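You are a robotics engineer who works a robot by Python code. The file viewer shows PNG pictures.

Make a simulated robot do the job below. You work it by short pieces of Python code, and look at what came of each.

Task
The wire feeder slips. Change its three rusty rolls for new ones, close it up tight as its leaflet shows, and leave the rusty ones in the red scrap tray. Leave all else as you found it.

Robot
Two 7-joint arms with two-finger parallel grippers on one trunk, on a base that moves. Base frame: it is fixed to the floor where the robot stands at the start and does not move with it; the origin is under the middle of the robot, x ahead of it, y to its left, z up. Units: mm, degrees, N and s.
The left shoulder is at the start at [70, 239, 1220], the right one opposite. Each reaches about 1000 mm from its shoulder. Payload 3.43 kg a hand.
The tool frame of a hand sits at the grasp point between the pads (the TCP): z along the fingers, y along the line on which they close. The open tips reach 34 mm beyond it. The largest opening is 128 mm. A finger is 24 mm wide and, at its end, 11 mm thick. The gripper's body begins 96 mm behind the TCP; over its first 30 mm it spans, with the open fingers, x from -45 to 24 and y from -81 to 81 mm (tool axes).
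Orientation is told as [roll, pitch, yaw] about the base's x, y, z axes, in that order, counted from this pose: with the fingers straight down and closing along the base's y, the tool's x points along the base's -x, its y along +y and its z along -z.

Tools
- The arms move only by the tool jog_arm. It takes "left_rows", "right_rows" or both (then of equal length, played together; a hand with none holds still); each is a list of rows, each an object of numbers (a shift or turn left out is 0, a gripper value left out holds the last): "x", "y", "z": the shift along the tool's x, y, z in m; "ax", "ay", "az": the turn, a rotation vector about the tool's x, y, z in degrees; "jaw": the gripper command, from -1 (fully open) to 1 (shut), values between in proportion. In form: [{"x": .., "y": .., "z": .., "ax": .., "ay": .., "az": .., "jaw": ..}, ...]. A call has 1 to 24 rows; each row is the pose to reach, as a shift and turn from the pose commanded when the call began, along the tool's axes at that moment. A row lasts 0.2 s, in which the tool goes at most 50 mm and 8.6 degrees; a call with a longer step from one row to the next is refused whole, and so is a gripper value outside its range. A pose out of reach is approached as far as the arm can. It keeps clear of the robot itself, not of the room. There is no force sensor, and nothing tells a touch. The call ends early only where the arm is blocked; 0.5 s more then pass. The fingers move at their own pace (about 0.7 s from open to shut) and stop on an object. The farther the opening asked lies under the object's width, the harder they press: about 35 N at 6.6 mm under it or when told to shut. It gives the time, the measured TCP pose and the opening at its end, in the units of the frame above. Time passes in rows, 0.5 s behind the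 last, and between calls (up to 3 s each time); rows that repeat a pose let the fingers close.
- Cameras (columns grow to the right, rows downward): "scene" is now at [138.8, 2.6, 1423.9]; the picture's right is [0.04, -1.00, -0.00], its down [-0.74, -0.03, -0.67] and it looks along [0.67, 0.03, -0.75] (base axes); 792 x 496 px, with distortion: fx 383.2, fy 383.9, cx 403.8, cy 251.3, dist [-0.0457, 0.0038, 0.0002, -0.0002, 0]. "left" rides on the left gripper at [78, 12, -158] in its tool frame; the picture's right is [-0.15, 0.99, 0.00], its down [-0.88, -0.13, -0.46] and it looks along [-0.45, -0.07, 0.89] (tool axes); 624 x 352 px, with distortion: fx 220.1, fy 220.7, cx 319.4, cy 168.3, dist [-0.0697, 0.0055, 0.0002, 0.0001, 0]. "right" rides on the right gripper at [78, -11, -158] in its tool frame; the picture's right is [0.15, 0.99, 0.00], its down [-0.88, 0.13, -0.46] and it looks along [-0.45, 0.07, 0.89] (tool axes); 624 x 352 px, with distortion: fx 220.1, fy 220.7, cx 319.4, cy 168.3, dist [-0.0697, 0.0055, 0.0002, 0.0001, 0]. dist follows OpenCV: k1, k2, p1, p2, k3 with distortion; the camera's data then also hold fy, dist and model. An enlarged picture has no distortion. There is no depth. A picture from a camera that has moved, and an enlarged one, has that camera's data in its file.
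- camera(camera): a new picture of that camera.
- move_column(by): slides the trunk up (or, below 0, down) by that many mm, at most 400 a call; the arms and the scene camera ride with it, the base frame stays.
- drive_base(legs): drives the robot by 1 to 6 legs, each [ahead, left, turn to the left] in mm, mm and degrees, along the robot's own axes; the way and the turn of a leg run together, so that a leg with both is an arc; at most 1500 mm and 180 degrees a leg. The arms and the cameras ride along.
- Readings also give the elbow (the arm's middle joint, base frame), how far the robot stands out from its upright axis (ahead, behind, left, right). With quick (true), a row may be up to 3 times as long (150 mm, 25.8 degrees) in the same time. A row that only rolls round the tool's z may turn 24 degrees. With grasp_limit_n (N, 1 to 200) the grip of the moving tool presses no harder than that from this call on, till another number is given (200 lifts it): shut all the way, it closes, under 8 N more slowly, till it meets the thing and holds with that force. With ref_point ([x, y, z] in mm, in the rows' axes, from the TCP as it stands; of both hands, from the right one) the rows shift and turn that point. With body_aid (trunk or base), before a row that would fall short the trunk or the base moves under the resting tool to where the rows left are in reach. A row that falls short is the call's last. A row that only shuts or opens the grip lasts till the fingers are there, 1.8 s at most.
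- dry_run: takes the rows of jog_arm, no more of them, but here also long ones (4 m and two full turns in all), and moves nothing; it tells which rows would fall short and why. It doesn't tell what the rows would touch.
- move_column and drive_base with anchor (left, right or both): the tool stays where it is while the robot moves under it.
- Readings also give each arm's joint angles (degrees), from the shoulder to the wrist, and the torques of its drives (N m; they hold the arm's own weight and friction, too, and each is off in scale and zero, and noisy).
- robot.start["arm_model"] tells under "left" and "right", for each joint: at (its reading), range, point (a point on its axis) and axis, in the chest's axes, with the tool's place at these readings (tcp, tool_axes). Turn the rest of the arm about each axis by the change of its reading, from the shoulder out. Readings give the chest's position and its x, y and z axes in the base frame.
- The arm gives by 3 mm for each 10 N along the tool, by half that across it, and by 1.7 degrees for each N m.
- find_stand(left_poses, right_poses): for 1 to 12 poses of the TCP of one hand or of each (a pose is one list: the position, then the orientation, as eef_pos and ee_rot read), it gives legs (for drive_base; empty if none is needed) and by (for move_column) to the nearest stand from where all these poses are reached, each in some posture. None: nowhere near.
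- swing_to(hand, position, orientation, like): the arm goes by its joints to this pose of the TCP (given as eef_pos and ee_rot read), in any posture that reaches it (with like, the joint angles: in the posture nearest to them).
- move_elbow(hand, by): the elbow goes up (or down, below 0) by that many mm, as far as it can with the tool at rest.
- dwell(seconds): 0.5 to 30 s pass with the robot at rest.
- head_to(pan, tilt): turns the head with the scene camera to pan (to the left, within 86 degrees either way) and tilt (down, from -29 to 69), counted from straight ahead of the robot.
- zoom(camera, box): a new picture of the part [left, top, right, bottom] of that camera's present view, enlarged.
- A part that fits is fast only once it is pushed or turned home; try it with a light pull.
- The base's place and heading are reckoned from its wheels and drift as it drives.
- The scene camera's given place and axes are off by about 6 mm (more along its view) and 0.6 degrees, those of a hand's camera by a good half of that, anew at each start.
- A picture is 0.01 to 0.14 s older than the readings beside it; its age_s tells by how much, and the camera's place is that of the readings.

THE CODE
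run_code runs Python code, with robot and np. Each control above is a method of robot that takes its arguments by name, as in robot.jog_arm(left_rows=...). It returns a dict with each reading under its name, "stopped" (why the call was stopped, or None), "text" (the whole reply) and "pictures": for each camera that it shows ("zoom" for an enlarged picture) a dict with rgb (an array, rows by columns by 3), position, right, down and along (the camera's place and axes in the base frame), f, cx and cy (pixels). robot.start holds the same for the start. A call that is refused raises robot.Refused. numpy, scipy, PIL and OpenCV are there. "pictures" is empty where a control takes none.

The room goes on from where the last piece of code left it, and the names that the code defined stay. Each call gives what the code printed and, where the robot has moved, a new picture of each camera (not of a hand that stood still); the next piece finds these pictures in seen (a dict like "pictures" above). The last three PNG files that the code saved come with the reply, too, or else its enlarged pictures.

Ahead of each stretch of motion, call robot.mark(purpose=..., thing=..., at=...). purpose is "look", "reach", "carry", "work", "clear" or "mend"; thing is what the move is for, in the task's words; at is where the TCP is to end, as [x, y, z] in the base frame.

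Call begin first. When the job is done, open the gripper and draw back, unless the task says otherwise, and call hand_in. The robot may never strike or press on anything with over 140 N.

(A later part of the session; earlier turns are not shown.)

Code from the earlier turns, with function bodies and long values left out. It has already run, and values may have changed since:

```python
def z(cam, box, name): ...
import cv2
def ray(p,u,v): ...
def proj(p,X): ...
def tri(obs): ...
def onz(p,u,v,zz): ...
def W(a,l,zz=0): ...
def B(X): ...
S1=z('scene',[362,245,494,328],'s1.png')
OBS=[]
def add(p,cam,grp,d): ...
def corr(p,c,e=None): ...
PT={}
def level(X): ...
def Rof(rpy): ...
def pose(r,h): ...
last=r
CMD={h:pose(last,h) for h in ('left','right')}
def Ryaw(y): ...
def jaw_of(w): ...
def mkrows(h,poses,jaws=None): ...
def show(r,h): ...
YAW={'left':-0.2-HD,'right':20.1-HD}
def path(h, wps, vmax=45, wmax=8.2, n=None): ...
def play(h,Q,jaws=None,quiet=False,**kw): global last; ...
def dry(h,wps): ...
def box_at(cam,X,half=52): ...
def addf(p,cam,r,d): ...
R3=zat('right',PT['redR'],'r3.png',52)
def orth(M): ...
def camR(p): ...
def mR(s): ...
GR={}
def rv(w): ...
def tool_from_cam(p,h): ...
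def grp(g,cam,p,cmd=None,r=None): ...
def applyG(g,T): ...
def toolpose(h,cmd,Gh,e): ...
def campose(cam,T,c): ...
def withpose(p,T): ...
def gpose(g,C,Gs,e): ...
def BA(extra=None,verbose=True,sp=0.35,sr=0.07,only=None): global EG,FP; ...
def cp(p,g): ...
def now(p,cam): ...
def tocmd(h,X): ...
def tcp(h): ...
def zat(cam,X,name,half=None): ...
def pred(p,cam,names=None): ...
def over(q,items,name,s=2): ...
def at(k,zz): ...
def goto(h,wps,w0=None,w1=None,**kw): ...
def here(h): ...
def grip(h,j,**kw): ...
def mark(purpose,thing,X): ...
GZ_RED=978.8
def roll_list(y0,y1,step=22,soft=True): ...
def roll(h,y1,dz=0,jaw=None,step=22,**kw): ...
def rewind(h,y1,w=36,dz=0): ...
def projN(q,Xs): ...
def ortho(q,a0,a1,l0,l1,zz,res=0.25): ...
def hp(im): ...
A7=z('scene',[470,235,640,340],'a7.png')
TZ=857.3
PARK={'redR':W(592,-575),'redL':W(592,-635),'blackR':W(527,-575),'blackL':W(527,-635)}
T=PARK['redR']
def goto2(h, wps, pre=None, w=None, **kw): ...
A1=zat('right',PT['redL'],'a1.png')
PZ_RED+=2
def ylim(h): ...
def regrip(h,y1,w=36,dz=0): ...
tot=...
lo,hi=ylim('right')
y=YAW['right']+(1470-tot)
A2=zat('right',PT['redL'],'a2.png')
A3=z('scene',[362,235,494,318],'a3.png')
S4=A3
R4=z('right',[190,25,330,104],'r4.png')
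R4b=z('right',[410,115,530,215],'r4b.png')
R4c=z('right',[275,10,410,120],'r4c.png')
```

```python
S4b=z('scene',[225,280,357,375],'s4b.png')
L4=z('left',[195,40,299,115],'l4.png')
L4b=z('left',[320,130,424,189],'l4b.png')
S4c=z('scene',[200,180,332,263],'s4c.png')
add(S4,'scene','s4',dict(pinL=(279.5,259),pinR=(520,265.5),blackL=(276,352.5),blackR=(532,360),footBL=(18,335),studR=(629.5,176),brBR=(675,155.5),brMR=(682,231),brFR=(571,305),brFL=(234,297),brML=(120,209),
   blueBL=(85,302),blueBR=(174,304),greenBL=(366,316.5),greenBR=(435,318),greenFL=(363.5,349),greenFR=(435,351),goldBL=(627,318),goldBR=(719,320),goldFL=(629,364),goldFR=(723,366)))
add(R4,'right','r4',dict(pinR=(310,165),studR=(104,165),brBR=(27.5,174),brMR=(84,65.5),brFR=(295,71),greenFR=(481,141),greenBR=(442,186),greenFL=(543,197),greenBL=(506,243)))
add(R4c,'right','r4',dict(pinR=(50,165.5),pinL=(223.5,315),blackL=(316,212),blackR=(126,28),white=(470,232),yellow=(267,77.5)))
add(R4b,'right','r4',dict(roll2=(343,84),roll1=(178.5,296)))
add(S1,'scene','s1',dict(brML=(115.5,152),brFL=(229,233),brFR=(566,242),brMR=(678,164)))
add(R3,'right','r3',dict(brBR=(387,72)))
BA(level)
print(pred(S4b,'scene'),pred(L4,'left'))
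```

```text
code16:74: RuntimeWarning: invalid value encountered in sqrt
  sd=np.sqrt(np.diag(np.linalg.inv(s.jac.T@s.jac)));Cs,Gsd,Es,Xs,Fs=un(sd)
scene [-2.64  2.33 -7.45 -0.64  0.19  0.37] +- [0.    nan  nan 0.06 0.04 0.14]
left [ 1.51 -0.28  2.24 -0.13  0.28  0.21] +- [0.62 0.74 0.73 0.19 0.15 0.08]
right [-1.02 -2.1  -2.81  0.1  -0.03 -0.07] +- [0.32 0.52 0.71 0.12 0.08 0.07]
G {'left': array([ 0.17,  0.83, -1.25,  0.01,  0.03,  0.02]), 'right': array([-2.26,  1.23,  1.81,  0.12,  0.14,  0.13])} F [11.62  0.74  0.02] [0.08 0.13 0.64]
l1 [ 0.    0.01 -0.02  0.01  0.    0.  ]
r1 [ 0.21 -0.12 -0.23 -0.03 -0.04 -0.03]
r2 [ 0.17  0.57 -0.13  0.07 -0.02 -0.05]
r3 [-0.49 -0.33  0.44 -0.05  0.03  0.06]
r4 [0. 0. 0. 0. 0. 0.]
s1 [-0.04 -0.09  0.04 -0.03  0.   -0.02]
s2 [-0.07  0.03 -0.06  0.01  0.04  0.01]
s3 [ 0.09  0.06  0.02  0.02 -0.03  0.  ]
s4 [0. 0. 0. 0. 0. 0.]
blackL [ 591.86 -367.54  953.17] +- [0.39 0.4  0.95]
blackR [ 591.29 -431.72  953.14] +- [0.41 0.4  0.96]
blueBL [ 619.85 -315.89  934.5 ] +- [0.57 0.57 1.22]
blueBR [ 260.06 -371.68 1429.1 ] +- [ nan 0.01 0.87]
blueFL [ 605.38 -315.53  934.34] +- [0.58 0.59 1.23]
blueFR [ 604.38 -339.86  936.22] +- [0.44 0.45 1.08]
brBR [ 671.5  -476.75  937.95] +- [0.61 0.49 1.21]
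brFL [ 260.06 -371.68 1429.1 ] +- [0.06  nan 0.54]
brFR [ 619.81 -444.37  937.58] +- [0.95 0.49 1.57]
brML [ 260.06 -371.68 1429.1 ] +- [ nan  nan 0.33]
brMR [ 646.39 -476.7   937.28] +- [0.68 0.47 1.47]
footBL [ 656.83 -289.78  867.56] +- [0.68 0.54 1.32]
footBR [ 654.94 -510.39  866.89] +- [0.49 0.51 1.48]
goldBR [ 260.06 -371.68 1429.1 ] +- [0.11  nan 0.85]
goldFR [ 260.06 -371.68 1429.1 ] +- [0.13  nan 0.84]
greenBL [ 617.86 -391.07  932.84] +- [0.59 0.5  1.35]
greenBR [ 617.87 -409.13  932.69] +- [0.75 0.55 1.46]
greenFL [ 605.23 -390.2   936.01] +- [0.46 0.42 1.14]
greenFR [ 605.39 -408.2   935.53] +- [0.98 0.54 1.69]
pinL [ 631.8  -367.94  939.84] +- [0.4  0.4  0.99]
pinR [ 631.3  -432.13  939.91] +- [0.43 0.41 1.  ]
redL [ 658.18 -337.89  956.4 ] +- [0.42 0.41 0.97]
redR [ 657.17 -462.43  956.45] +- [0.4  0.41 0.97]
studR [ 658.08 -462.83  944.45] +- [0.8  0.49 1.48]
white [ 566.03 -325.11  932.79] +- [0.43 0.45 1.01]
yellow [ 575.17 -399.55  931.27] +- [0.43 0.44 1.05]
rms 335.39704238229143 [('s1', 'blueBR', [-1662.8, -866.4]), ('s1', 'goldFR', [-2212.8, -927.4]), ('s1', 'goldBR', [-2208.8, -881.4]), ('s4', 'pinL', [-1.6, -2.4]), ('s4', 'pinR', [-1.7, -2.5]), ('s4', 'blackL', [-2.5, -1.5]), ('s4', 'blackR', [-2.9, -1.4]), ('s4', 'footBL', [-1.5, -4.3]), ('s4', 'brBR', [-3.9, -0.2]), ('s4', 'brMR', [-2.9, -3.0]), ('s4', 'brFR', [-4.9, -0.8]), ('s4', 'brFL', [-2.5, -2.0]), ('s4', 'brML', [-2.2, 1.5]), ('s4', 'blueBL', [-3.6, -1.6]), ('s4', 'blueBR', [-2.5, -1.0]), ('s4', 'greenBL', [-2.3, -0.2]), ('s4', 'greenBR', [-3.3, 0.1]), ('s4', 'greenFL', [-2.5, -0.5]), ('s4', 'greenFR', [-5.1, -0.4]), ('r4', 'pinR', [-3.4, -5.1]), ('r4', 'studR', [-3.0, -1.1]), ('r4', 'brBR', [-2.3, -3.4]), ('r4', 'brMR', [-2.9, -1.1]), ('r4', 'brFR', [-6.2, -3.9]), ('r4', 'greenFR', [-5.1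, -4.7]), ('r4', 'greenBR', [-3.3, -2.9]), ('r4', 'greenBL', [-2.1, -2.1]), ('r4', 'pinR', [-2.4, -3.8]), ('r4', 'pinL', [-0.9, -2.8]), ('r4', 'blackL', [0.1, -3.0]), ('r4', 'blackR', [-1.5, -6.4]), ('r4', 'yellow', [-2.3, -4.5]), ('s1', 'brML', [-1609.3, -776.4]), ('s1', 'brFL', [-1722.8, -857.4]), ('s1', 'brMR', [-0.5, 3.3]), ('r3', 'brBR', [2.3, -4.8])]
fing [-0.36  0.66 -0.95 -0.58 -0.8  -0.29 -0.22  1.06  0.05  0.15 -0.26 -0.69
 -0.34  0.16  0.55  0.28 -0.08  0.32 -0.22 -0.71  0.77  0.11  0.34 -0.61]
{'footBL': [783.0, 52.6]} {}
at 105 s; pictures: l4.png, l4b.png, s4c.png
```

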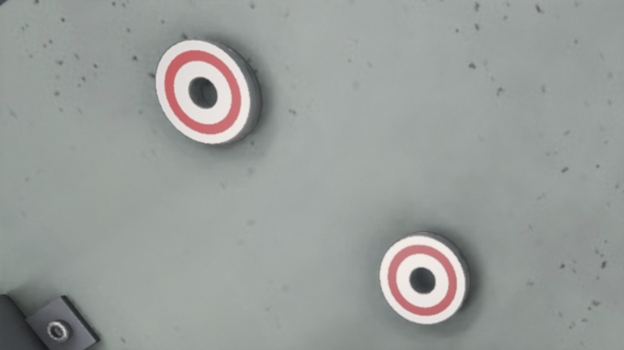

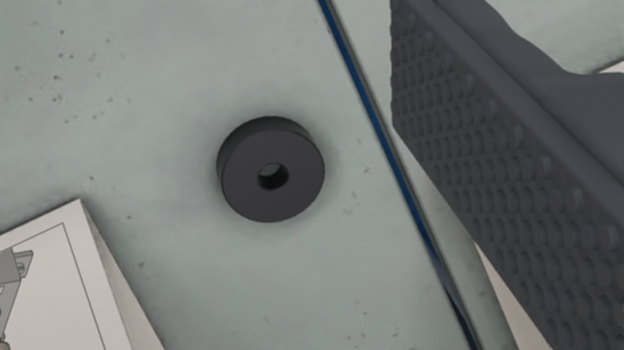

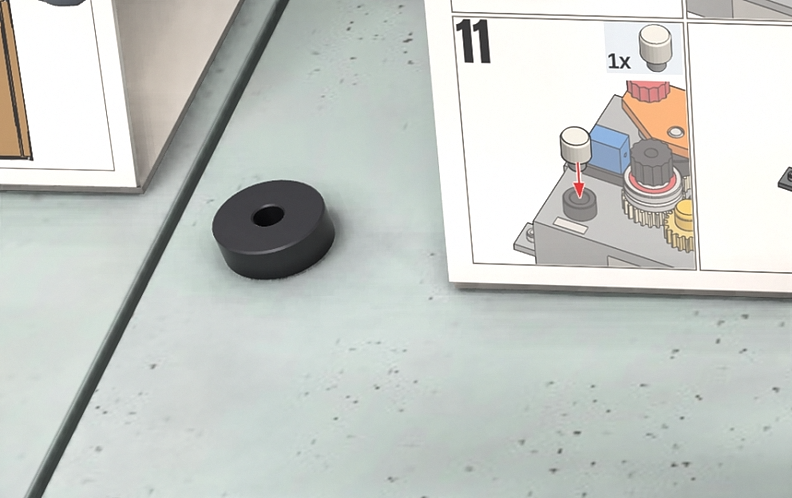

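```python
for k in ('blueBR','brFL','brML','goldBR','goldFR'): PT.pop(k,None)
def prune():
    global OBS
    views={}
    for o in OBS: views.setdefault(o[3],set()).add('scene' if o[1]=='scene' else o[2])
    hid=[o for o in OBS if len(views[o[3]])<2]; OBS=[o for o in OBS if len(views[o[3]])>=2]
    return hid
def fit(**kw):
    global OBS
    hid=prune()
    try: BA(level,**kw)
    finally: OBS=OBS+hid
add(L4,'left','l1',dict(roll2=(203,92.5),roll1=(422.5,281),footBL=(58,330)))
add(L4b,'left','l1',dict(roll3=(273,176.5)))
add(S4c,'scene','s4',dict(roll3=(268,216.5)))
def redring(p,u,v,rad=70):
    im=p['rgb'].astype(int);m=((im[...,0]-im[...,1])>45).astype(np.uint8)
    yy,xx=np.mgrid[:m.shape[0],:m.shape[1]];m&=((xx-u)**2+(yy-v)**2<rad**2)
    cs,_=cv2.findContours(m,cv2.RETR_CCOMP,cv2.CHAIN_APPROX_NONE);cs=sorted(cs,key=len)[-2:]
    return np.mean([cv2.fitEllipse(c)[0] for c in cs],0)
for k in ('roll1','roll2'):
    u,v=proj(now(S4b,'scene'),tri([(now(R4b,'right'),*[o[4:6] for o in OBS if o[3]==k and o[1]=='right'][0]),(now(L4,'left'),*[o[4:6] for o in OBS if o[3]==k and o[1]=='left'][0])])[0])
    c=redring(S4b,u,v,80);print(k,u,v,c);add(S4b,'scene','s4',{k:tuple(c)})
fit()
```

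```text
roll1 295.9415499168824 91.95450975456336 [292.8  98.8]
roll2 323.4335468707535 382.3803259831152 [320.7 391.4]
scene [-4.62  5.01 -6.18 -0.41  0.38  0.39] +- [2.21 2.85 1.46 0.27 0.21 0.13]
left [1.42 0.32 1.93 0.03 0.3  0.18] +- [0.62 0.72 0.79 0.18 0.15 0.08]
right [-0.96 -2.1  -3.22  0.09 -0.05 -0.06] +- [0.32 0.53 0.79 0.12 0.08 0.07]
G {'left': array([ 0.2 ,  0.99, -0.95,  0.01,  0.05,  0.04]), 'right': array([-2.41,  0.91,  1.84,  0.04,  0.15,  0.11])} F [11.64  0.83  0.03] [0.08 0.13 0.67]
l1 [ 0.    0.01 -0.01  0.01  0.    0.  ]
r1 [ 0.21 -0.05 -0.25  0.   -0.04 -0.02]
r2 [ 0.22  0.75 -0.28  0.11 -0.02 -0.05]
r3 [-0.47 -0.17  0.4  -0.03  0.04  0.07]
r4 [-0.06 -0.31  0.18 -0.08 -0.   -0.03]
s1 [-0.03 -0.08  0.05 -0.03  0.01 -0.01]
s2 [-0.07  0.01 -0.06  0.    0.04  0.01]
s3 [ 0.09  0.06  0.04  0.02 -0.03  0.  ]
s4 [-1.76  0.52 -2.15  0.06 -0.29 -0.01]
blackL [ 591.68 -367.45  953.13] +- [0.41 0.39 0.98]
blackR [ 591.19 -431.5   953.03] +- [0.42 0.41 0.99]
blueBL [ 619.46 -316.27  935.03] +- [0.56 0.52 1.18]
blueFL [ 605.09 -315.65  934.59] +- [0.58 0.58 1.22]
blueFR [ 604.21 -339.79  936.26] +- [0.45 0.43 1.08]
brBR [ 670.8  -476.57  939.59] +- [0.42 0.43 1.02]
brFR [ 619.04 -444.1   938.82] +- [0.52 0.43 1.12]
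brMR [ 645.07 -476.29  939.5 ] +- [0.54 0.46 1.2 ]
footBL [ 618.33 -297.83  921.5 ] +- [0.64 0.48 1.19]
footBR [ 654.71 -510.61  866.95] +- [0.49 0.52 1.48]
greenBL [ 617.16 -391.09  934.51] +- [0.47 0.42 1.18]
greenBR [ 617.08 -408.97  934.62] +- [0.47 0.41 1.17]
greenFL [ 604.55 -390.34  937.01] +- [0.5  0.42 1.15]
greenFR [ 604.86 -408.09  936.38] +- [0.52 0.42 1.16]
pinL [ 631.65 -367.88  939.8 ] +- [0.4  0.39 0.99]
pinR [ 631.12 -431.97  939.86] +- [0.41 0.39 1.  ]
redL [ 658.04 -337.82  956.31] +- [0.42 0.4  0.98]
redR [ 656.98 -462.45  956.34] +- [0.4  0.41 0.98]
roll1 [ 631.09 -127.85  873.02] +- [0.63 0.62 1.24]
roll2 [ 525.98 -163.61  873.55] +- [0.62 0.59 1.15]
roll3 [841.48 -15.5  871.16] +- [1.51 1.04 2.66]
studR [ 656.36 -462.1   947.77] +- [0.6  0.44 1.26]
white [ 565.61 -325.17  933.06] +- [0.47 0.46 1.03]
yellow [ 574.93 -399.31  931.29] +- [0.44 0.42 1.05]
rms 12.179998496188762 [('l1', 'footBL', [-94.9, -12.9]), ('l1', 'white', [-0.3, 2.2]), ('s4', 'brMR', [0.6, -2.4]), ('s4', 'greenFR', [-2.1, 1.1]), ('r4', 'brFR', [-2.3, -0.6]), ('r4', 'greenFR', [-2.4, -1.3]), ('l1', 'footBL', [2.0, 138.6])]
fing [-0.16  0.84 -0.72 -0.43 -0.89 -0.34 -0.28  1.01  0.19 -0.06 -0.26 -0.73
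 -0.45  0.24  0.46  0.45 -0.28  0.39  0.01 -0.66  0.52  0.16  0.61 -0.55]
at 105 s; pictures: none, as the robot has not moved
```

```python
OBS=[(o[0],o[1],o[2],'footFL',o[4],o[5]) if (o[0] is L4 and o[3]=='footBL') else o for o in OBS];PT.pop('footBL')
fit(only=['footBL','roll1','roll2','roll3','studR','brBR','greenBL','greenFL','pinL','pinR','blackL','blackR'])
T=PARK['redL']
mark('carry','left red nut',T+[0,0,PZ_RED])
p=tcp('right');y=YAW['right']
goto('right',[(p+[0,0,8],y),(p+[0,0,28],y-4),(W(640,-420,1020),y-18),(W(605,-590,1000),y-45),(T+[0,0,950],y-58),(T+[0,0,PZ_RED+14],-34),(T+[0,0,PZ_RED+3],-36),(T+[0,0,PZ_RED],-36)],vmax=38)
A3=zat('scene',T+[0,0,TZ+16],'a3.png')
```

```text
scene [-4.52  4.11 -6.01 -0.49  0.37  0.41] +- [2.11 2.7  1.45 0.25 0.2  0.13]
left [ 1.42  0.21  1.92 -0.    0.3   0.18] +- [0.62 0.71 0.79 0.18 0.15 0.08]
right [-0.96 -2.11 -3.21  0.09 -0.05 -0.05] +- [0.32 0.53 0.79 0.12 0.08 0.07]
G {'left': array([ 0.15,  1.01, -0.96,  0.01,  0.05,  0.04]), 'right': array([-2.38,  0.91,  1.84,  0.04,  0.15,  0.11])} F [11.64  0.83  0.03] [0.08 0.13 0.67]
blackL [ 591.73 -367.47  953.19] +- [0.41 0.39 0.98]
blackR [ 591.22 -431.5   953.09] +- [0.42 0.41 0.99]
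brBR [ 670.8  -476.57  939.61] +- [0.42 0.43 1.02]
footBL [ 656.98 -290.17  867.43] +- [0.69 0.52 1.32]
greenBL [ 617.19 -391.1   934.52] +- [0.47 0.42 1.18]
greenFL [ 604.58 -390.35  937.06] +- [0.5  0.42 1.15]
pinL [ 631.68 -367.9   939.83] +- [0.4  0.39 0.99]
pinR [ 631.14 -431.98  939.89] +- [0.41 0.39 1.  ]
roll1 [ 631.15 -127.86  873.02] +- [0.63 0.62 1.24]
roll2 [ 526.05 -163.61  873.55] +- [0.62 0.59 1.15]
roll3 [841.59 -15.51 871.06] +- [1.49 1.04 2.62]
studR [ 656.37 -462.1   947.78] +- [0.6  0.44 1.26]
rms 0.6889471677760234 [('l1', 'white', [-0.3, 2.3]), ('s4', 'brMR', [0.6, -2.4]), ('s4', 'greenFR', [-2.1, 1.0]), ('r4', 'brFR', [-2.3, -0.6]), ('r4', 'greenFR', [-2.4, -1.3])]
fing [-0.17  0.87 -0.72 -0.4  -0.88 -0.38 -0.26  0.98  0.19 -0.05 -0.25 -0.75
 -0.45  0.27  0.45  0.46 -0.28  0.39  0.01 -0.68  0.52  0.17  0.62 -0.56]
t 108.2 right [ 590.55 -635.66  898.  ] rot [  0.   -0.2 -35.7] w 26.3 j [86.1, 54.4, -100.9, 128.9, -101.1, 80.5, -68.9] tq [16.75, -0.33, 8.02, 1.11, 0.1, 0.14, -0.18] err [-3.14  1.17  1.18] stopped None
at 108 s; pictures: scene, right, a3.png
```

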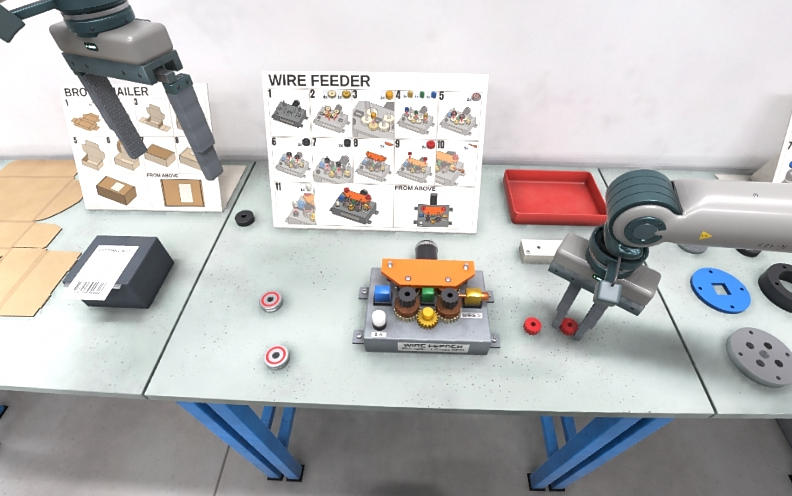

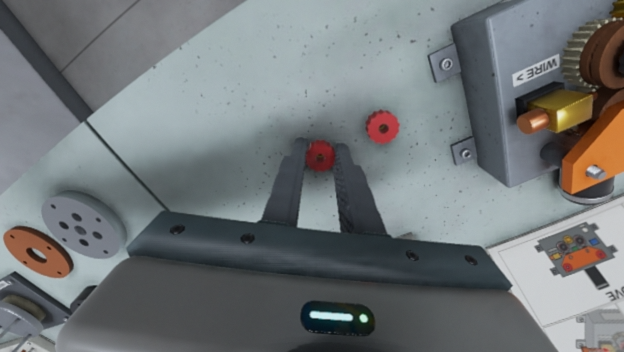

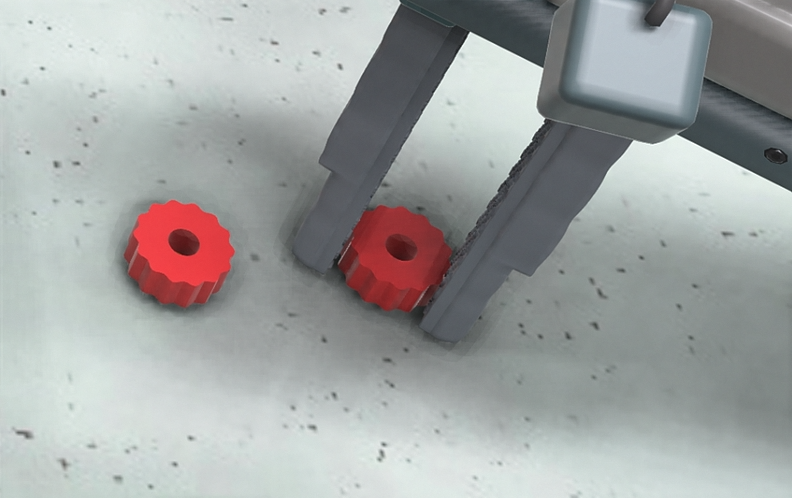

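```python
mark('clear','left red nut',T+[0,0,PZ_RED])
grip('right',jaw_of(38))
BR=W(645.4,-400,0);GZ_BR=970.4
mark('reach','orange bridge',BR+[0,0,GZ_BR])
Q=path('right',[(tocmd('right',p),y) for p,y in [(T+[0,0,925],-38),(T+[0,0,985]+W(10,15),-50),(W(625,-520,1018),-68),(BR+W(0,-20,1014),-88),(BR+[0,0,998],-90.6),(BR+[0,0,GZ_BR+6],-90.6),(BR+[0,0,GZ_BR],-90.6)]],vmax=33)
play('right',Q,[jaw_of(w) for w in np.interp(np.arange(len(Q)),[1,7],[38,64])])
A1=zat('right',BR+[0,0,938],'a1.png',60);print(pred(A1,'right'))
A3=z('scene',[362,235,494,318],'a3.png');print(pred(A3,'scene'))
```

```text
t 109.2 right [ 590.58 -635.57  898.5 ] rot [  0.   -0.1 -36.2] w 37.8 j [86.0, 54.4, -100.9, 128.8, -101.1, 80.5, -68.4] tq [16.88, 0.93, 8.86, 1.5, -0.02, 0.18, -0.18] err [-3.1   1.26  1.68] stopped None
t 112.2 right [ 645.19 -399.45  969.7 ] rot [  0.1   0.1 -90.5] w 63.6 j [92.4, 20.2, -95.5, 111.1, -89.9, 84.7, 1.1] tq [21.96, 0.05, 9.28, 0.35, -0.11, -0.07, -0.17] err [-2.2   2.37  1.04] stopped None
{'pinR': [214.3, 319.1], 'greenBL': [163.4, 103.7], 'greenBR': [155.2, 192.5], 'greenFL': [92.3, 95.2], 'greenFR': [89.4, 183.8]}
{'blackL': [273.5, 351.0], 'blackR': [529.1, 358.3], 'blueBL': [82.0, 300.2], 'blueFL': [75.6, 345.5], 'blueFR': [167.6, 346.5], 'pinL': [277.4, 256.7], 'pinR': [518.1, 263.1], 'redL': [168.2, 139.0], 'redR': [632.4, 151.2], 'white': [102.0, 479.4], 'yellow': [397.4, 458.0], 'footBR': [758.0, 354.1], 'brBR': [671.6, 152.8], 'brFR': [566.3, 303.1], 'brMR': [679.7, 226.1], 'greenBL': [364.1, 314.3], 'greenBR': [431.9, 315.7], 'greenFL': [361.9, 348.0], 'greenFR': [430.1, 349.9], 'studR': [627.3, 173.2], 'footBL': [16.2, 331.4]}
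at 112 s; pictures: scene, right, a1.png, a3.png
```

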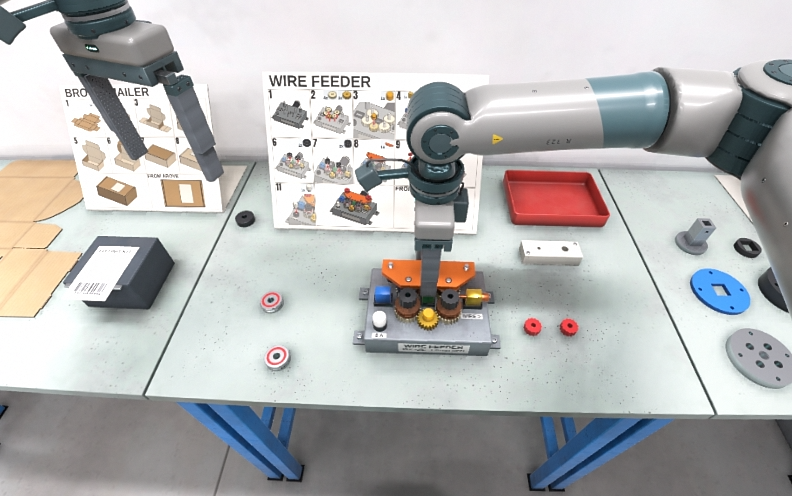

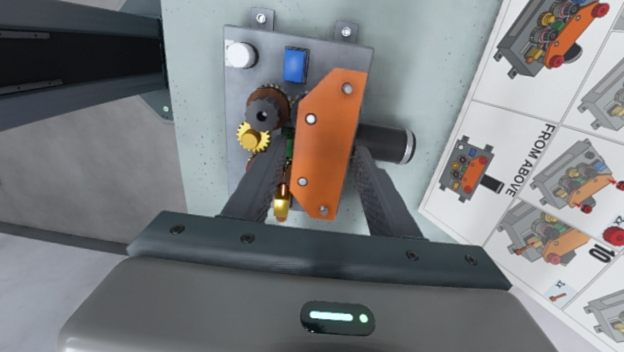

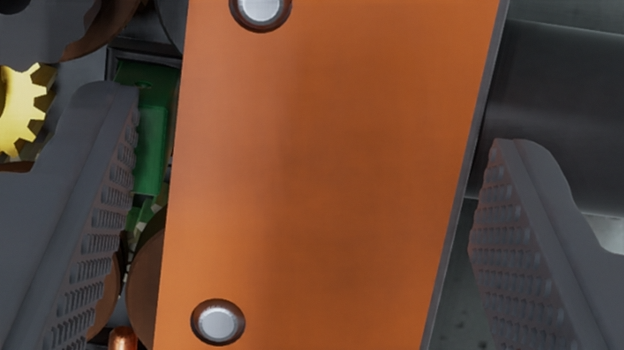

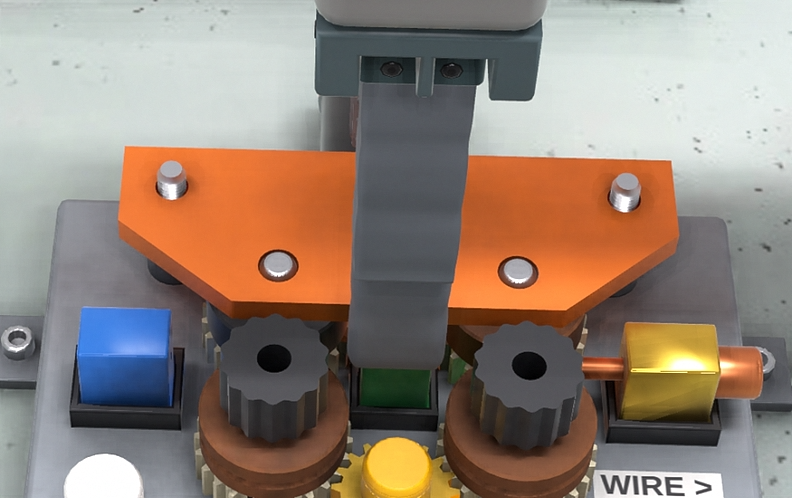

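```python
play('right',[here('right')+np.r_[W(0.9,0,-0.3),0]]*2,[jaw_of(57),1.0])
BR_CMD=here('right').copy()
A1=z('right',[245,55,400,230],'a1.png')
mark('carry','orange bridge',BR+[0,0,GZ_BR+22])
h0=here('right')
play('right',[h0+[0,0,d,0] for d in (1.5,5,11,18,22)])
A2=z('right',[245,55,400,230],'a2.png')
A3=z('scene',[362,225,494,308],'a3.png')
```

```text
t 113.7 right [ 645.22 -399.36  969.4 ] rot [ -0.3  -0.1 -90.6] w 51.4 j [92.4, 20.2, -95.5, 110.6, -89.5, 84.9, 0.6] tq [22.37, -0.19, 8.93, 0.21, -0.07, 0.27, -0.12] err [-3.06  2.47  1.04] stopped None
t 115.5 right [ 646.17 -399.39  992.3 ] rot [ -0.2  -0.1 -90.6] w 51.4 j [94.1, 20.3, -94.1, 110.8, -87.5, 86.2, 0.6] tq [23.85, -0.48, 10.48, -0.77, 0.02, 0.26, -0.19] err [-2.11  2.43  1.94] stopped None
at 116 s; pictures: scene, right, a1.png, a2.png, a3.png
```

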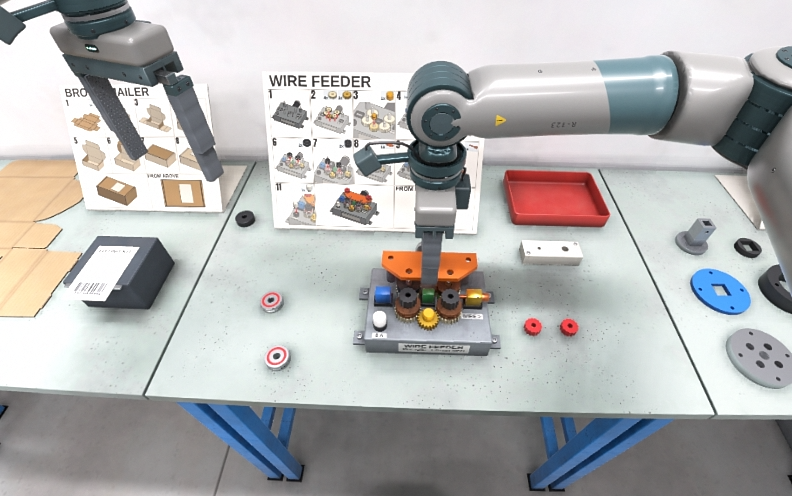

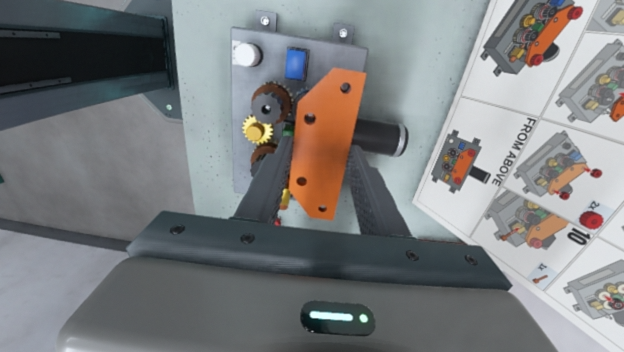

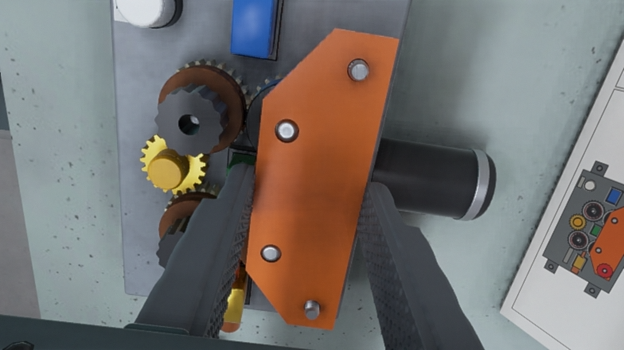

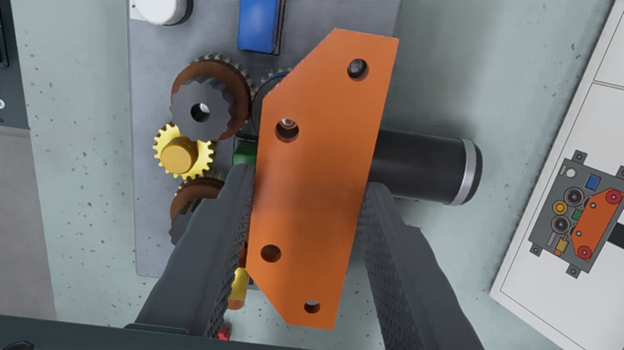

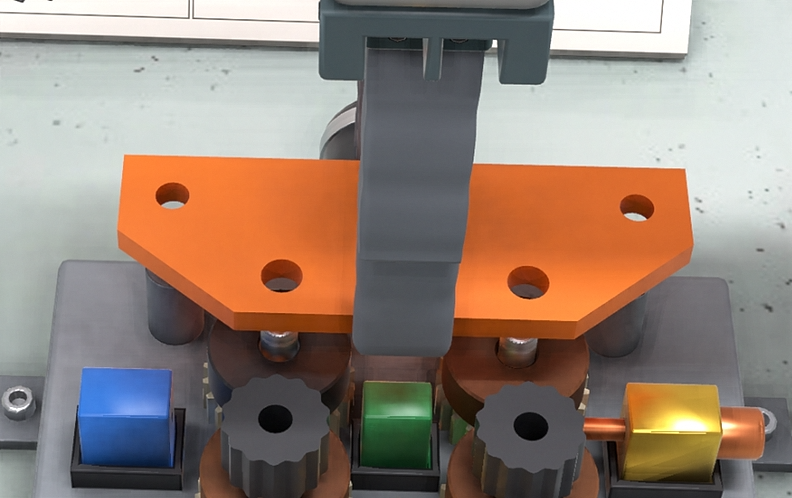

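```python
BREF_seated,BREF=A1,A2
BREF1=z('right',[285,62,389,135],'bref1.png');BREF2=z('right',[265,165,369,225],'bref2.png')
TZ=859.2
q=now(A7,'scene');print(B(onz(q,238,137,TZ)),B(onz(q,503,142,TZ)))
PARK['bridge']=W(668,-640)
T=PARK['bridge'];PZ_BR=TZ+38.4
mark('carry','orange bridge',T+[0,0,PZ_BR])
p=tcp('right');y=YAW['right']
goto('right',[(p+[0,0,20]+W(0,-8),y),(W(655,-480,1018),y),(W(665,-610,1000),y),(T+[0,0,955],y),(T+[0,0,PZ_BR+14],y),(T+[0,0,PZ_BR+3],y),(T+[0,0,PZ_BR],y)],vmax=30)
A3=zat('scene',T+[0,0,TZ+8],'a3.png',80)
S5=z('scene',[362,235,494,318],'s5.png')
```

```text
[ 733.5 -586.3  859.2] [ 733.6 -697.8  859.2]
t 118.7 right [ 668.42 -640.16  899.1 ] rot [ -0.1   0.  -90.3] w 51.4 j [86.4, 50.2, -99.3, 114.4, -97.3, 80.0, -24.7] tq [17.9, -0.6, 8.18, 0.87, 0.05, 0.15, -0.01] err [-1.25  1.82  2.81] stopped None
at 119 s; pictures: scene, right, bref2.png, a3.png, s5.png
```

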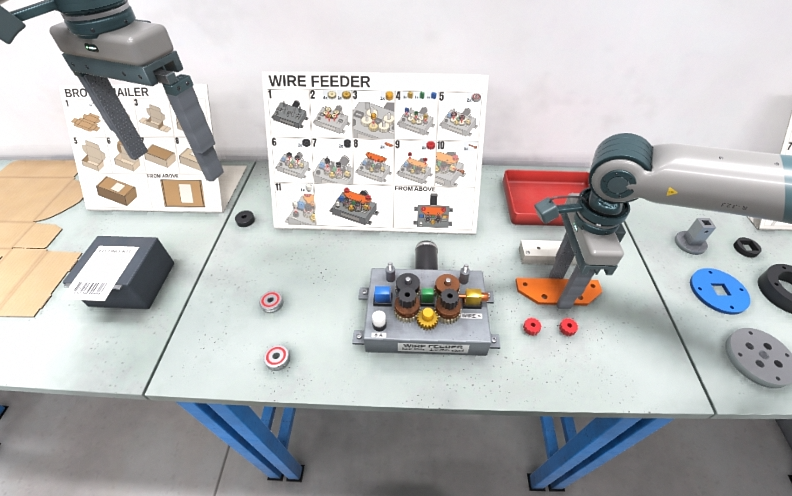

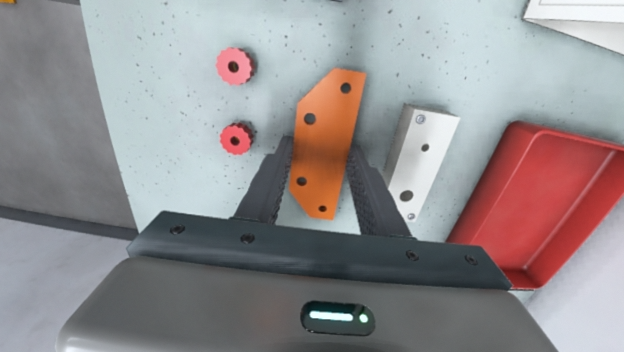

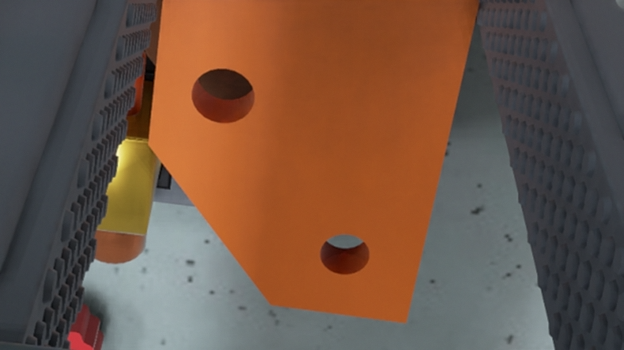

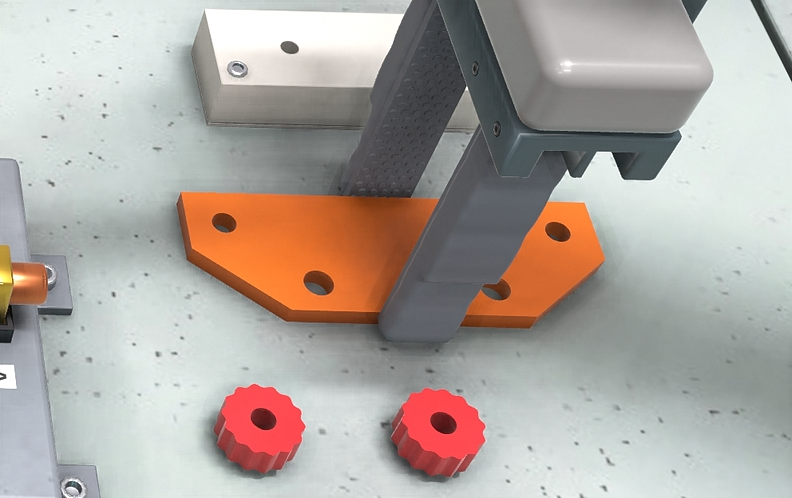

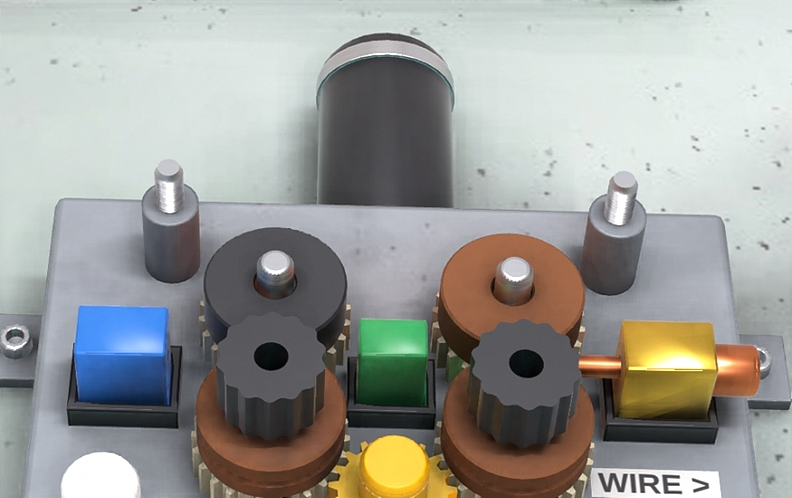

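```python
mark('clear','orange bridge',T+[0,0,PZ_BR])
BRP_CMD=here('right').copy()
grip('right',jaw_of(62))
GZ_BK=973.6
mark('reach','right black nut',at('blackR',GZ_BK))
Q=path('right',[(tocmd('right',p),y) for p,y in [(T+[0,0,920],-92),(T+[0,0,985]+W(-10,25),-112),(W(620,-520,1014),-145),(at('blackR',1010)+W(4,-15),-176),(at('blackR',998),-186),(at('blackR',GZ_BK+6),-194),(at('blackR',GZ_BK),-195)]],vmax=35)
play('right',Q,[jaw_of(w) for w in np.interp(np.arange(len(Q)),[2,8],[62,36])])
A1=zat('right',PT['blackR'],'a1.png');print(pred(A1,'right'))
A3=z('scene',[362,235,494,318],'a3.png')
```

```text
t 119.3 right [ 666.81 -641.06  894.9 ] rot [  0.2  -0.1 -90.4] w 62.2 j [86.2, 50.3, -99.4, 114.7, -97.9, 79.8, -24.4] tq [19.49, 1.03, 9.21, 1.59, -0.15, 0.1, -0.09] err [-2.87  0.92 -1.39] stopped None
t 123.2 right [ 591.48 -431.93  972.6 ] rot [   0.3   -0.1 -194.8] w 36.0 j [93.5, 24.8, -96.4, 122.7, -90.1, 84.3, 112.3] tq [21.02, -0.26, 9.03, -0.02, -0.05, 0.2, -0.22] err [-1.66  1.28  0.81] stopped None
{'blackR': [309.1, 175.3], 'yellow': [133.7, 227.2], 'greenBL': [33.2, 1.6], 'greenFL': [41.9, 83.5], 'greenFR': [152.4, 68.5]}
at 123 s; pictures: scene, right, a1.png, a3.png
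```

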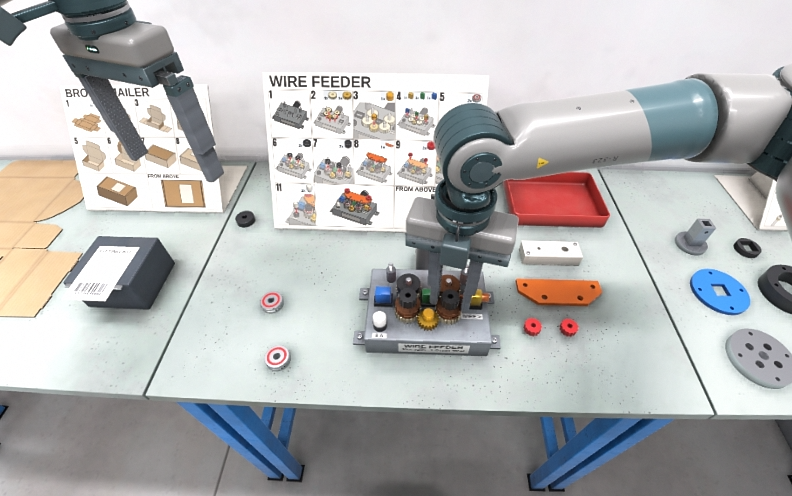

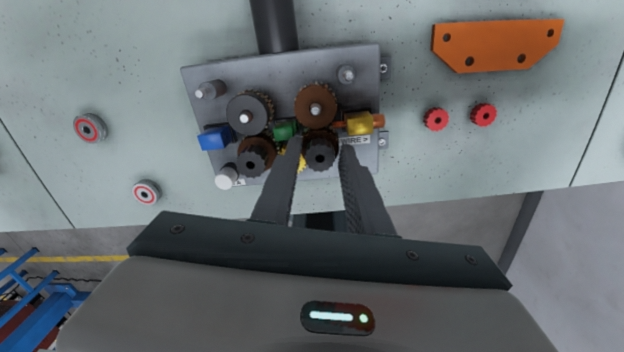

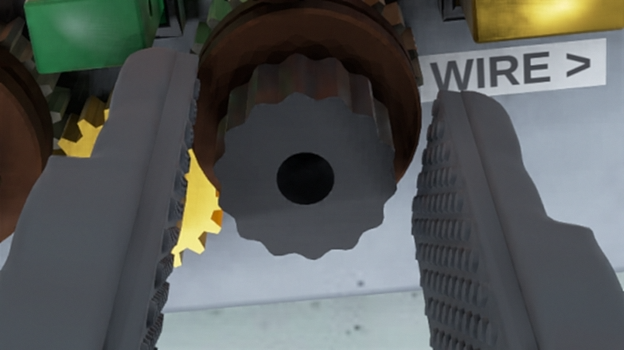

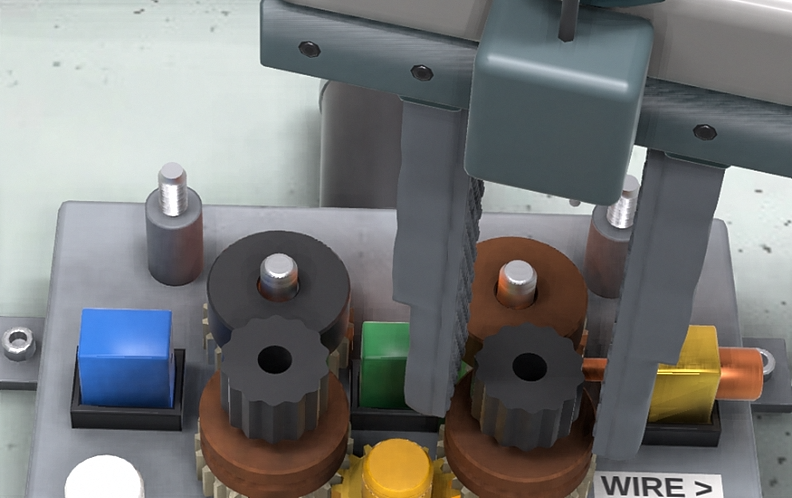

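```python
mark('work','right black nut',at('blackR',GZ_BK+6))
grip('right',1.0)
tot=0
lo,hi=ylim('right');tot+=hi-YAW['right'];roll('right',hi,dz=0.95)
for k in range(3):
    lo,hi=ylim('right');regrip('right',lo);lo,hi=ylim('right');tot+=hi+1-YAW['right'];r=roll('right',hi+1,dz=1.15 if k<2 else 4,step=23.5)
    if r['stopped']: break
    Z=z('right',[240,60,400,200],'k%d.png'%k)
print(tot)
```

```text
t 123.8 right [ 591.56 -431.43  972.6 ] rot [   0.3   -0.1 -194.8] w 25.4 j [93.5, 24.8, -96.4, 122.7, -90.0, 84.3, 112.3] tq [20.96, 0.99, 8.98, 0.14, -0.09, 0.54, -0.18] err [-1.58  1.78  0.81] stopped None
t 127.3 right [ 591.48 -431.08  973.8 ] rot [ 0.1 -0.1 81.5] w 25.4 j [94.0, 24.9, -96.6, 122.9, -89.8, 83.8, -163.8] tq [19.79, -0.72, 7.82, 0.93, 0.45, 0.3, -0.22] err [-1.66  2.13  1.06] stopped None
t 135.7 right [ 592.48 -430.39  976.5 ] rot [ 0.   0.2 82.5] w 25.2 j [94.3, 24.7, -96.3, 122.8, -89.3, 84.2, -164.9] tq [20.48, -0.9, 7.94, -0.18, -0.08, 0.26, -0.19] err [-0.66  2.83  2.61] stopped None
t 144.1 right [ 592.22 -431.67  976.  ] rot [ 0.  -0.2 82.6] w 26.2 j [93.3, 25.1, -95.3, 123.1, -90.0, 84.9, -164.9] tq [20.71, 0.76, 8.77, 1.48, 0.71, 0.82, -0.17] err [-0.92  1.54  0.96] stopped None
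t 152.5 right [ 592.15 -431.86  977.4 ] rot [-0.2  0.  82.7] w 25.0 j [93.5, 25.0, -95.3, 123.2, -89.9, 85.1, -164.7] tq [23.09, 0.46, 11.0, 0.94, 0.89, 0.62, -0.22] err [-0.99  1.35 -1.64] stopped None
1269.2
at 152 s; pictures: scene, right, k0.png, k1.png, k2.png
```

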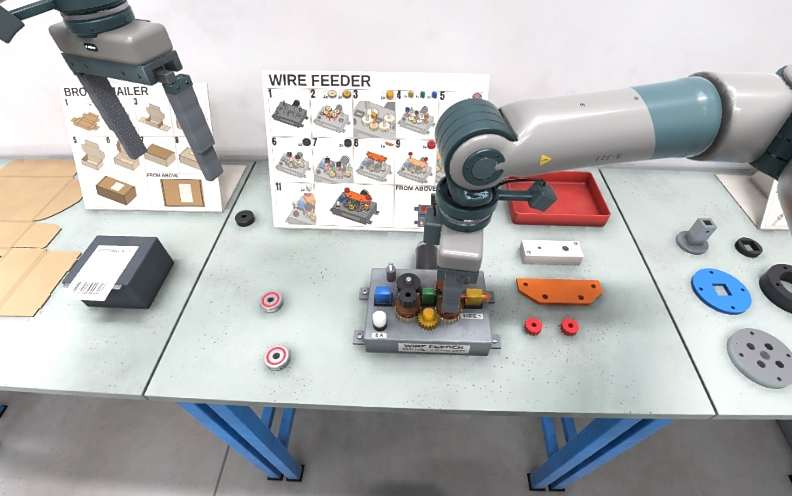

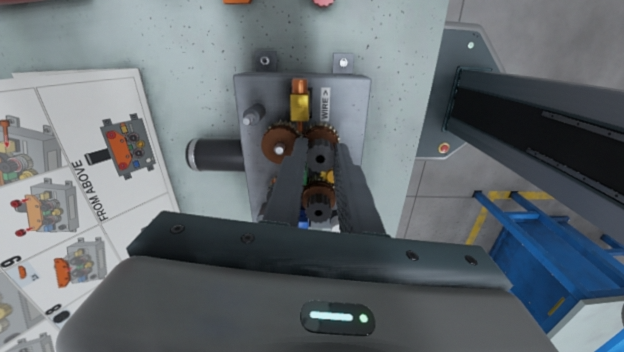

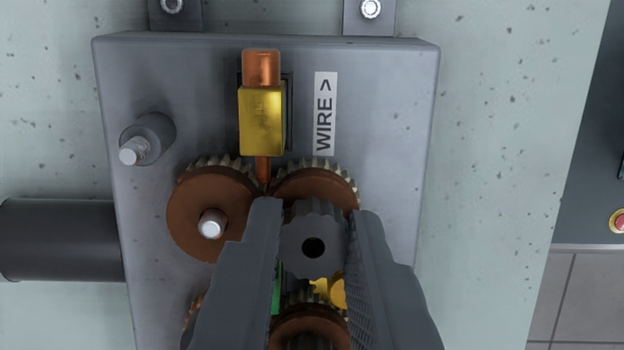

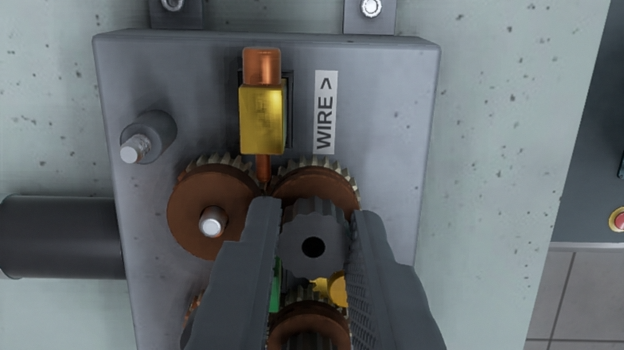

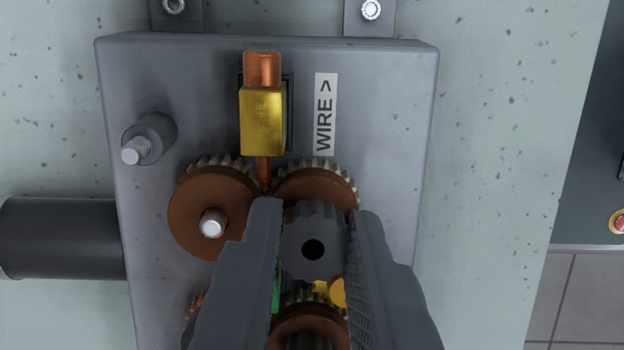

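```python
regrip('right',-135,dz=-2.8);r=roll('right',82,dz=4,step=23.5)
Z=z('right',[240,60,400,200],'k3.png')
```

```text
t 158.9 right [ 590.29 -432.56  981.8 ] rot [ 0.3 -0.1 82.1] w 25.6 j [93.2, 25.1, -95.6, 123.0, -90.0, 84.7, -164.5] tq [21.74, 0.24, 9.58, 0.22, -0.17, 0.21, -0.22] err [-2.85  0.65  1.56] stopped None
at 159 s; pictures: scene, right, k3.png
```

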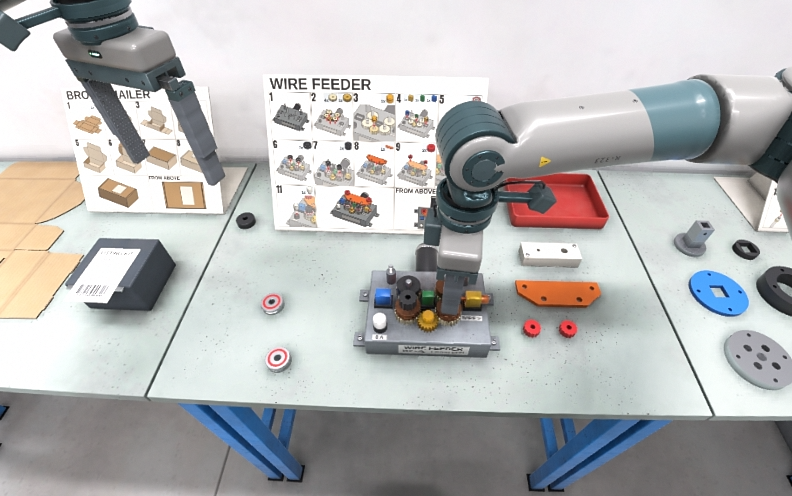

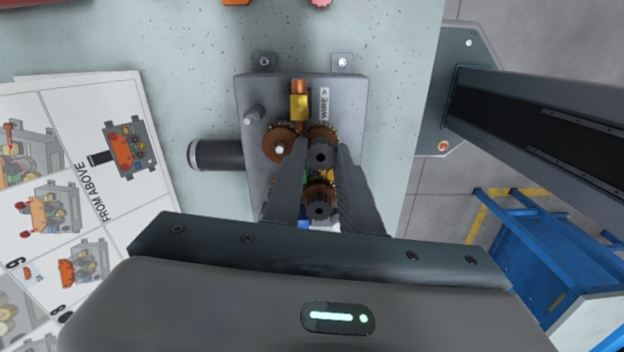

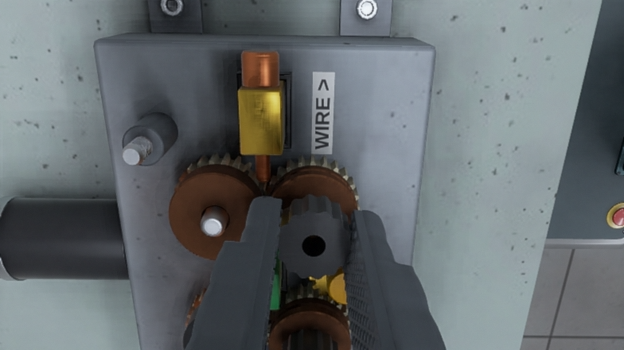

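```python
T=PARK['blackR'];PZ_BK=TZ+41.6
mark('carry','right black nut',T+[0,0,PZ_BK])
p=tcp('right');y=YAW['right']
wp=[(p+[0,0,8],y),(p+[0,0,24]+W(-3,-3),y-6),(W(560,-500,1005),y-30),(T+W(4,10,965),y-55),(T+[0,0,PZ_BK+14],8),(T+[0,0,PZ_BK+3],5),(T+[0,0,PZ_BK],5)]
rr=robot.dry_run(right_rows=mkrows('right',[(tocmd('right',p_),Ryaw(y_)) for p_,y_ in wp]));print(rr['text'])
if 'short' not in rr['text']:
    goto('right',wp,vmax=33)
    A3=zat('scene',T+[0,0,TZ+16],'a3.png')
    S6=z('scene',[362,240,494,323],'s6.png')
```

```text
every row is in reach
t 161.6 right [ 527.25 -575.89  899.8 ] rot [-0.2  0.2  5.2] w 25.6 j [83.4, 46.9, -101.7, 138.4, -105.4, 82.8, -92.4] tq [14.45, -0.19, 6.33, 2.53, -0.06, -0.04, -0.05] err [-1.55  0.81  0.72] stopped None
at 162 s; pictures: scene, right, a3.png, s6.png
```

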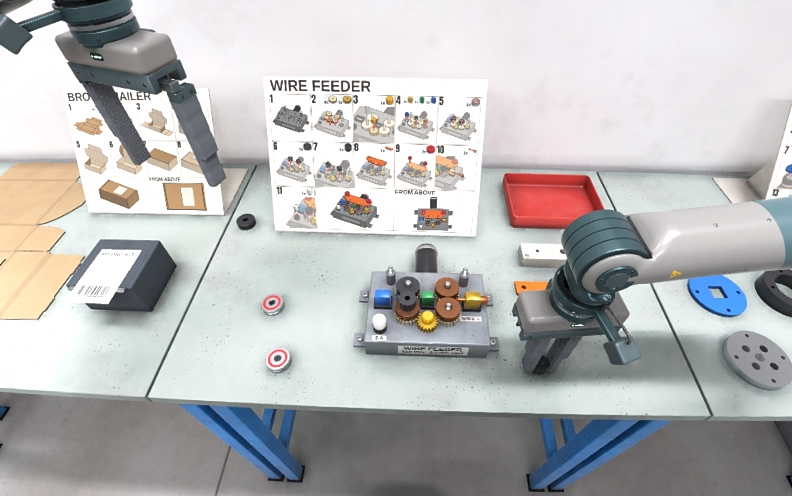

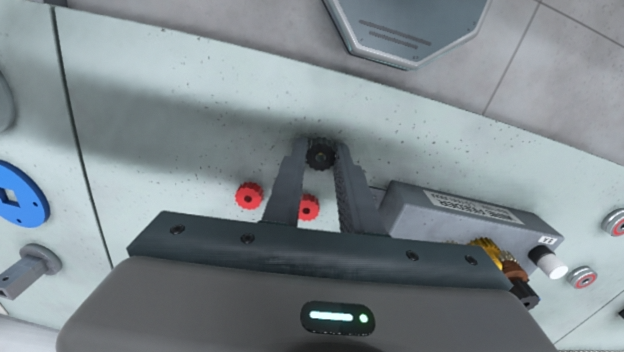

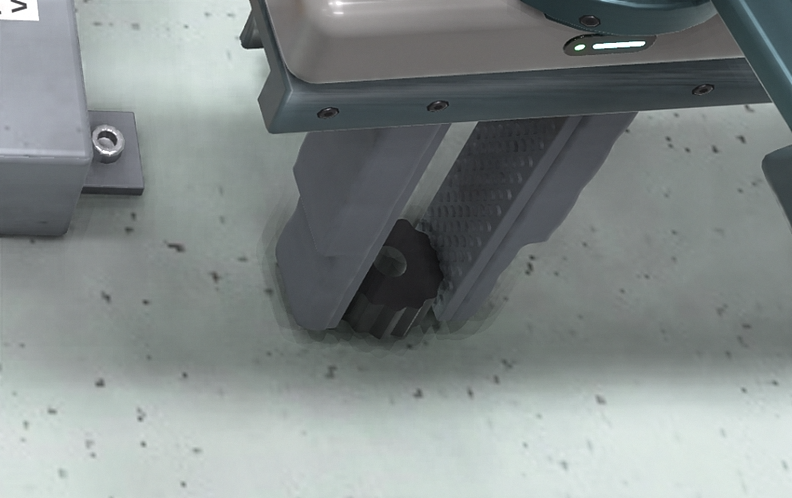

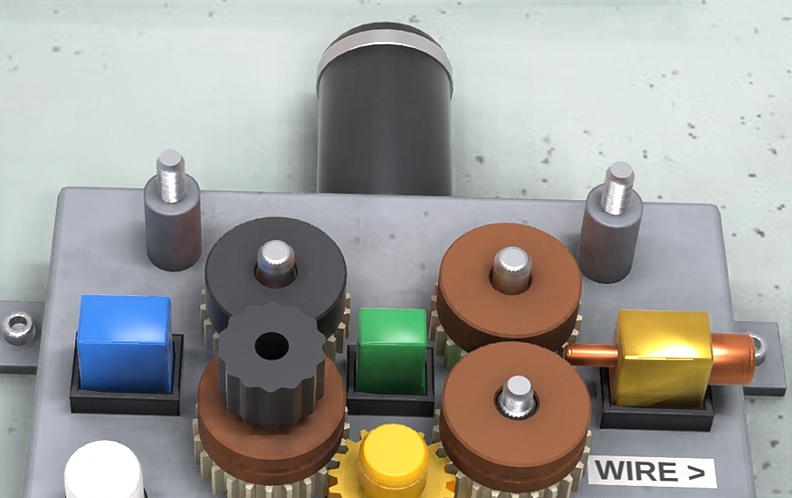

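```python
mark('clear','right black nut',T+[0,0,PZ_BK])
grip('right',jaw_of(36))
mark('reach','left black nut',at('blackL',GZ_BK))
goto('right',[(T+[0,0,925],2),(T+[0,0,985]+W(10,15),-18),(W(560,-470,1015),-48),(at('blackL',1012)+W(-3,-15),-80),(at('blackL',998),-90),(at('blackL',GZ_BK+6),-99),(at('blackL',GZ_BK),-100)],vmax=35)
A1=zat('right',PT['blackL'],'a1.png');print(pred(A1,'right'))
A3=zat('scene',T+[0,0,TZ+16],'a3.png')
```

```text
t 163.1 right [ 528.66 -574.39  897.  ] rot [0.1 0.2 5.2] w 35.9 j [83.0, 47.0, -101.7, 138.4, -105.8, 82.4, -92.4] tq [17.2, 0.85, 7.96, 2.21, 0.06, 0.25, -0.13] err [-0.14  2.31 -2.08] stopped None
t 166.9 right [ 591.45 -367.74  972.1 ] rot [  -0.1   -0.1 -100. ] w 35.9 j [92.2, 15.9, -95.4, 117.0, -90.4, 84.8, 21.1] tq [21.58, 0.19, 9.33, 0.38, -0.08, 0.17, -0.1] err [-2.31  1.44  0.41] stopped None
{'blackL': [309.2, 176.1], 'pinL': [559.4, 138.5], 'yellow': [218.4, 291.5], 'greenBL': [460.7, 253.6], 'greenBR': [457.4, 343.1], 'greenFL': [388.0, 258.2], 'greenFR': [389.1, 345.5]}
at 167 s; pictures: scene, right, a1.png, a3.png
```

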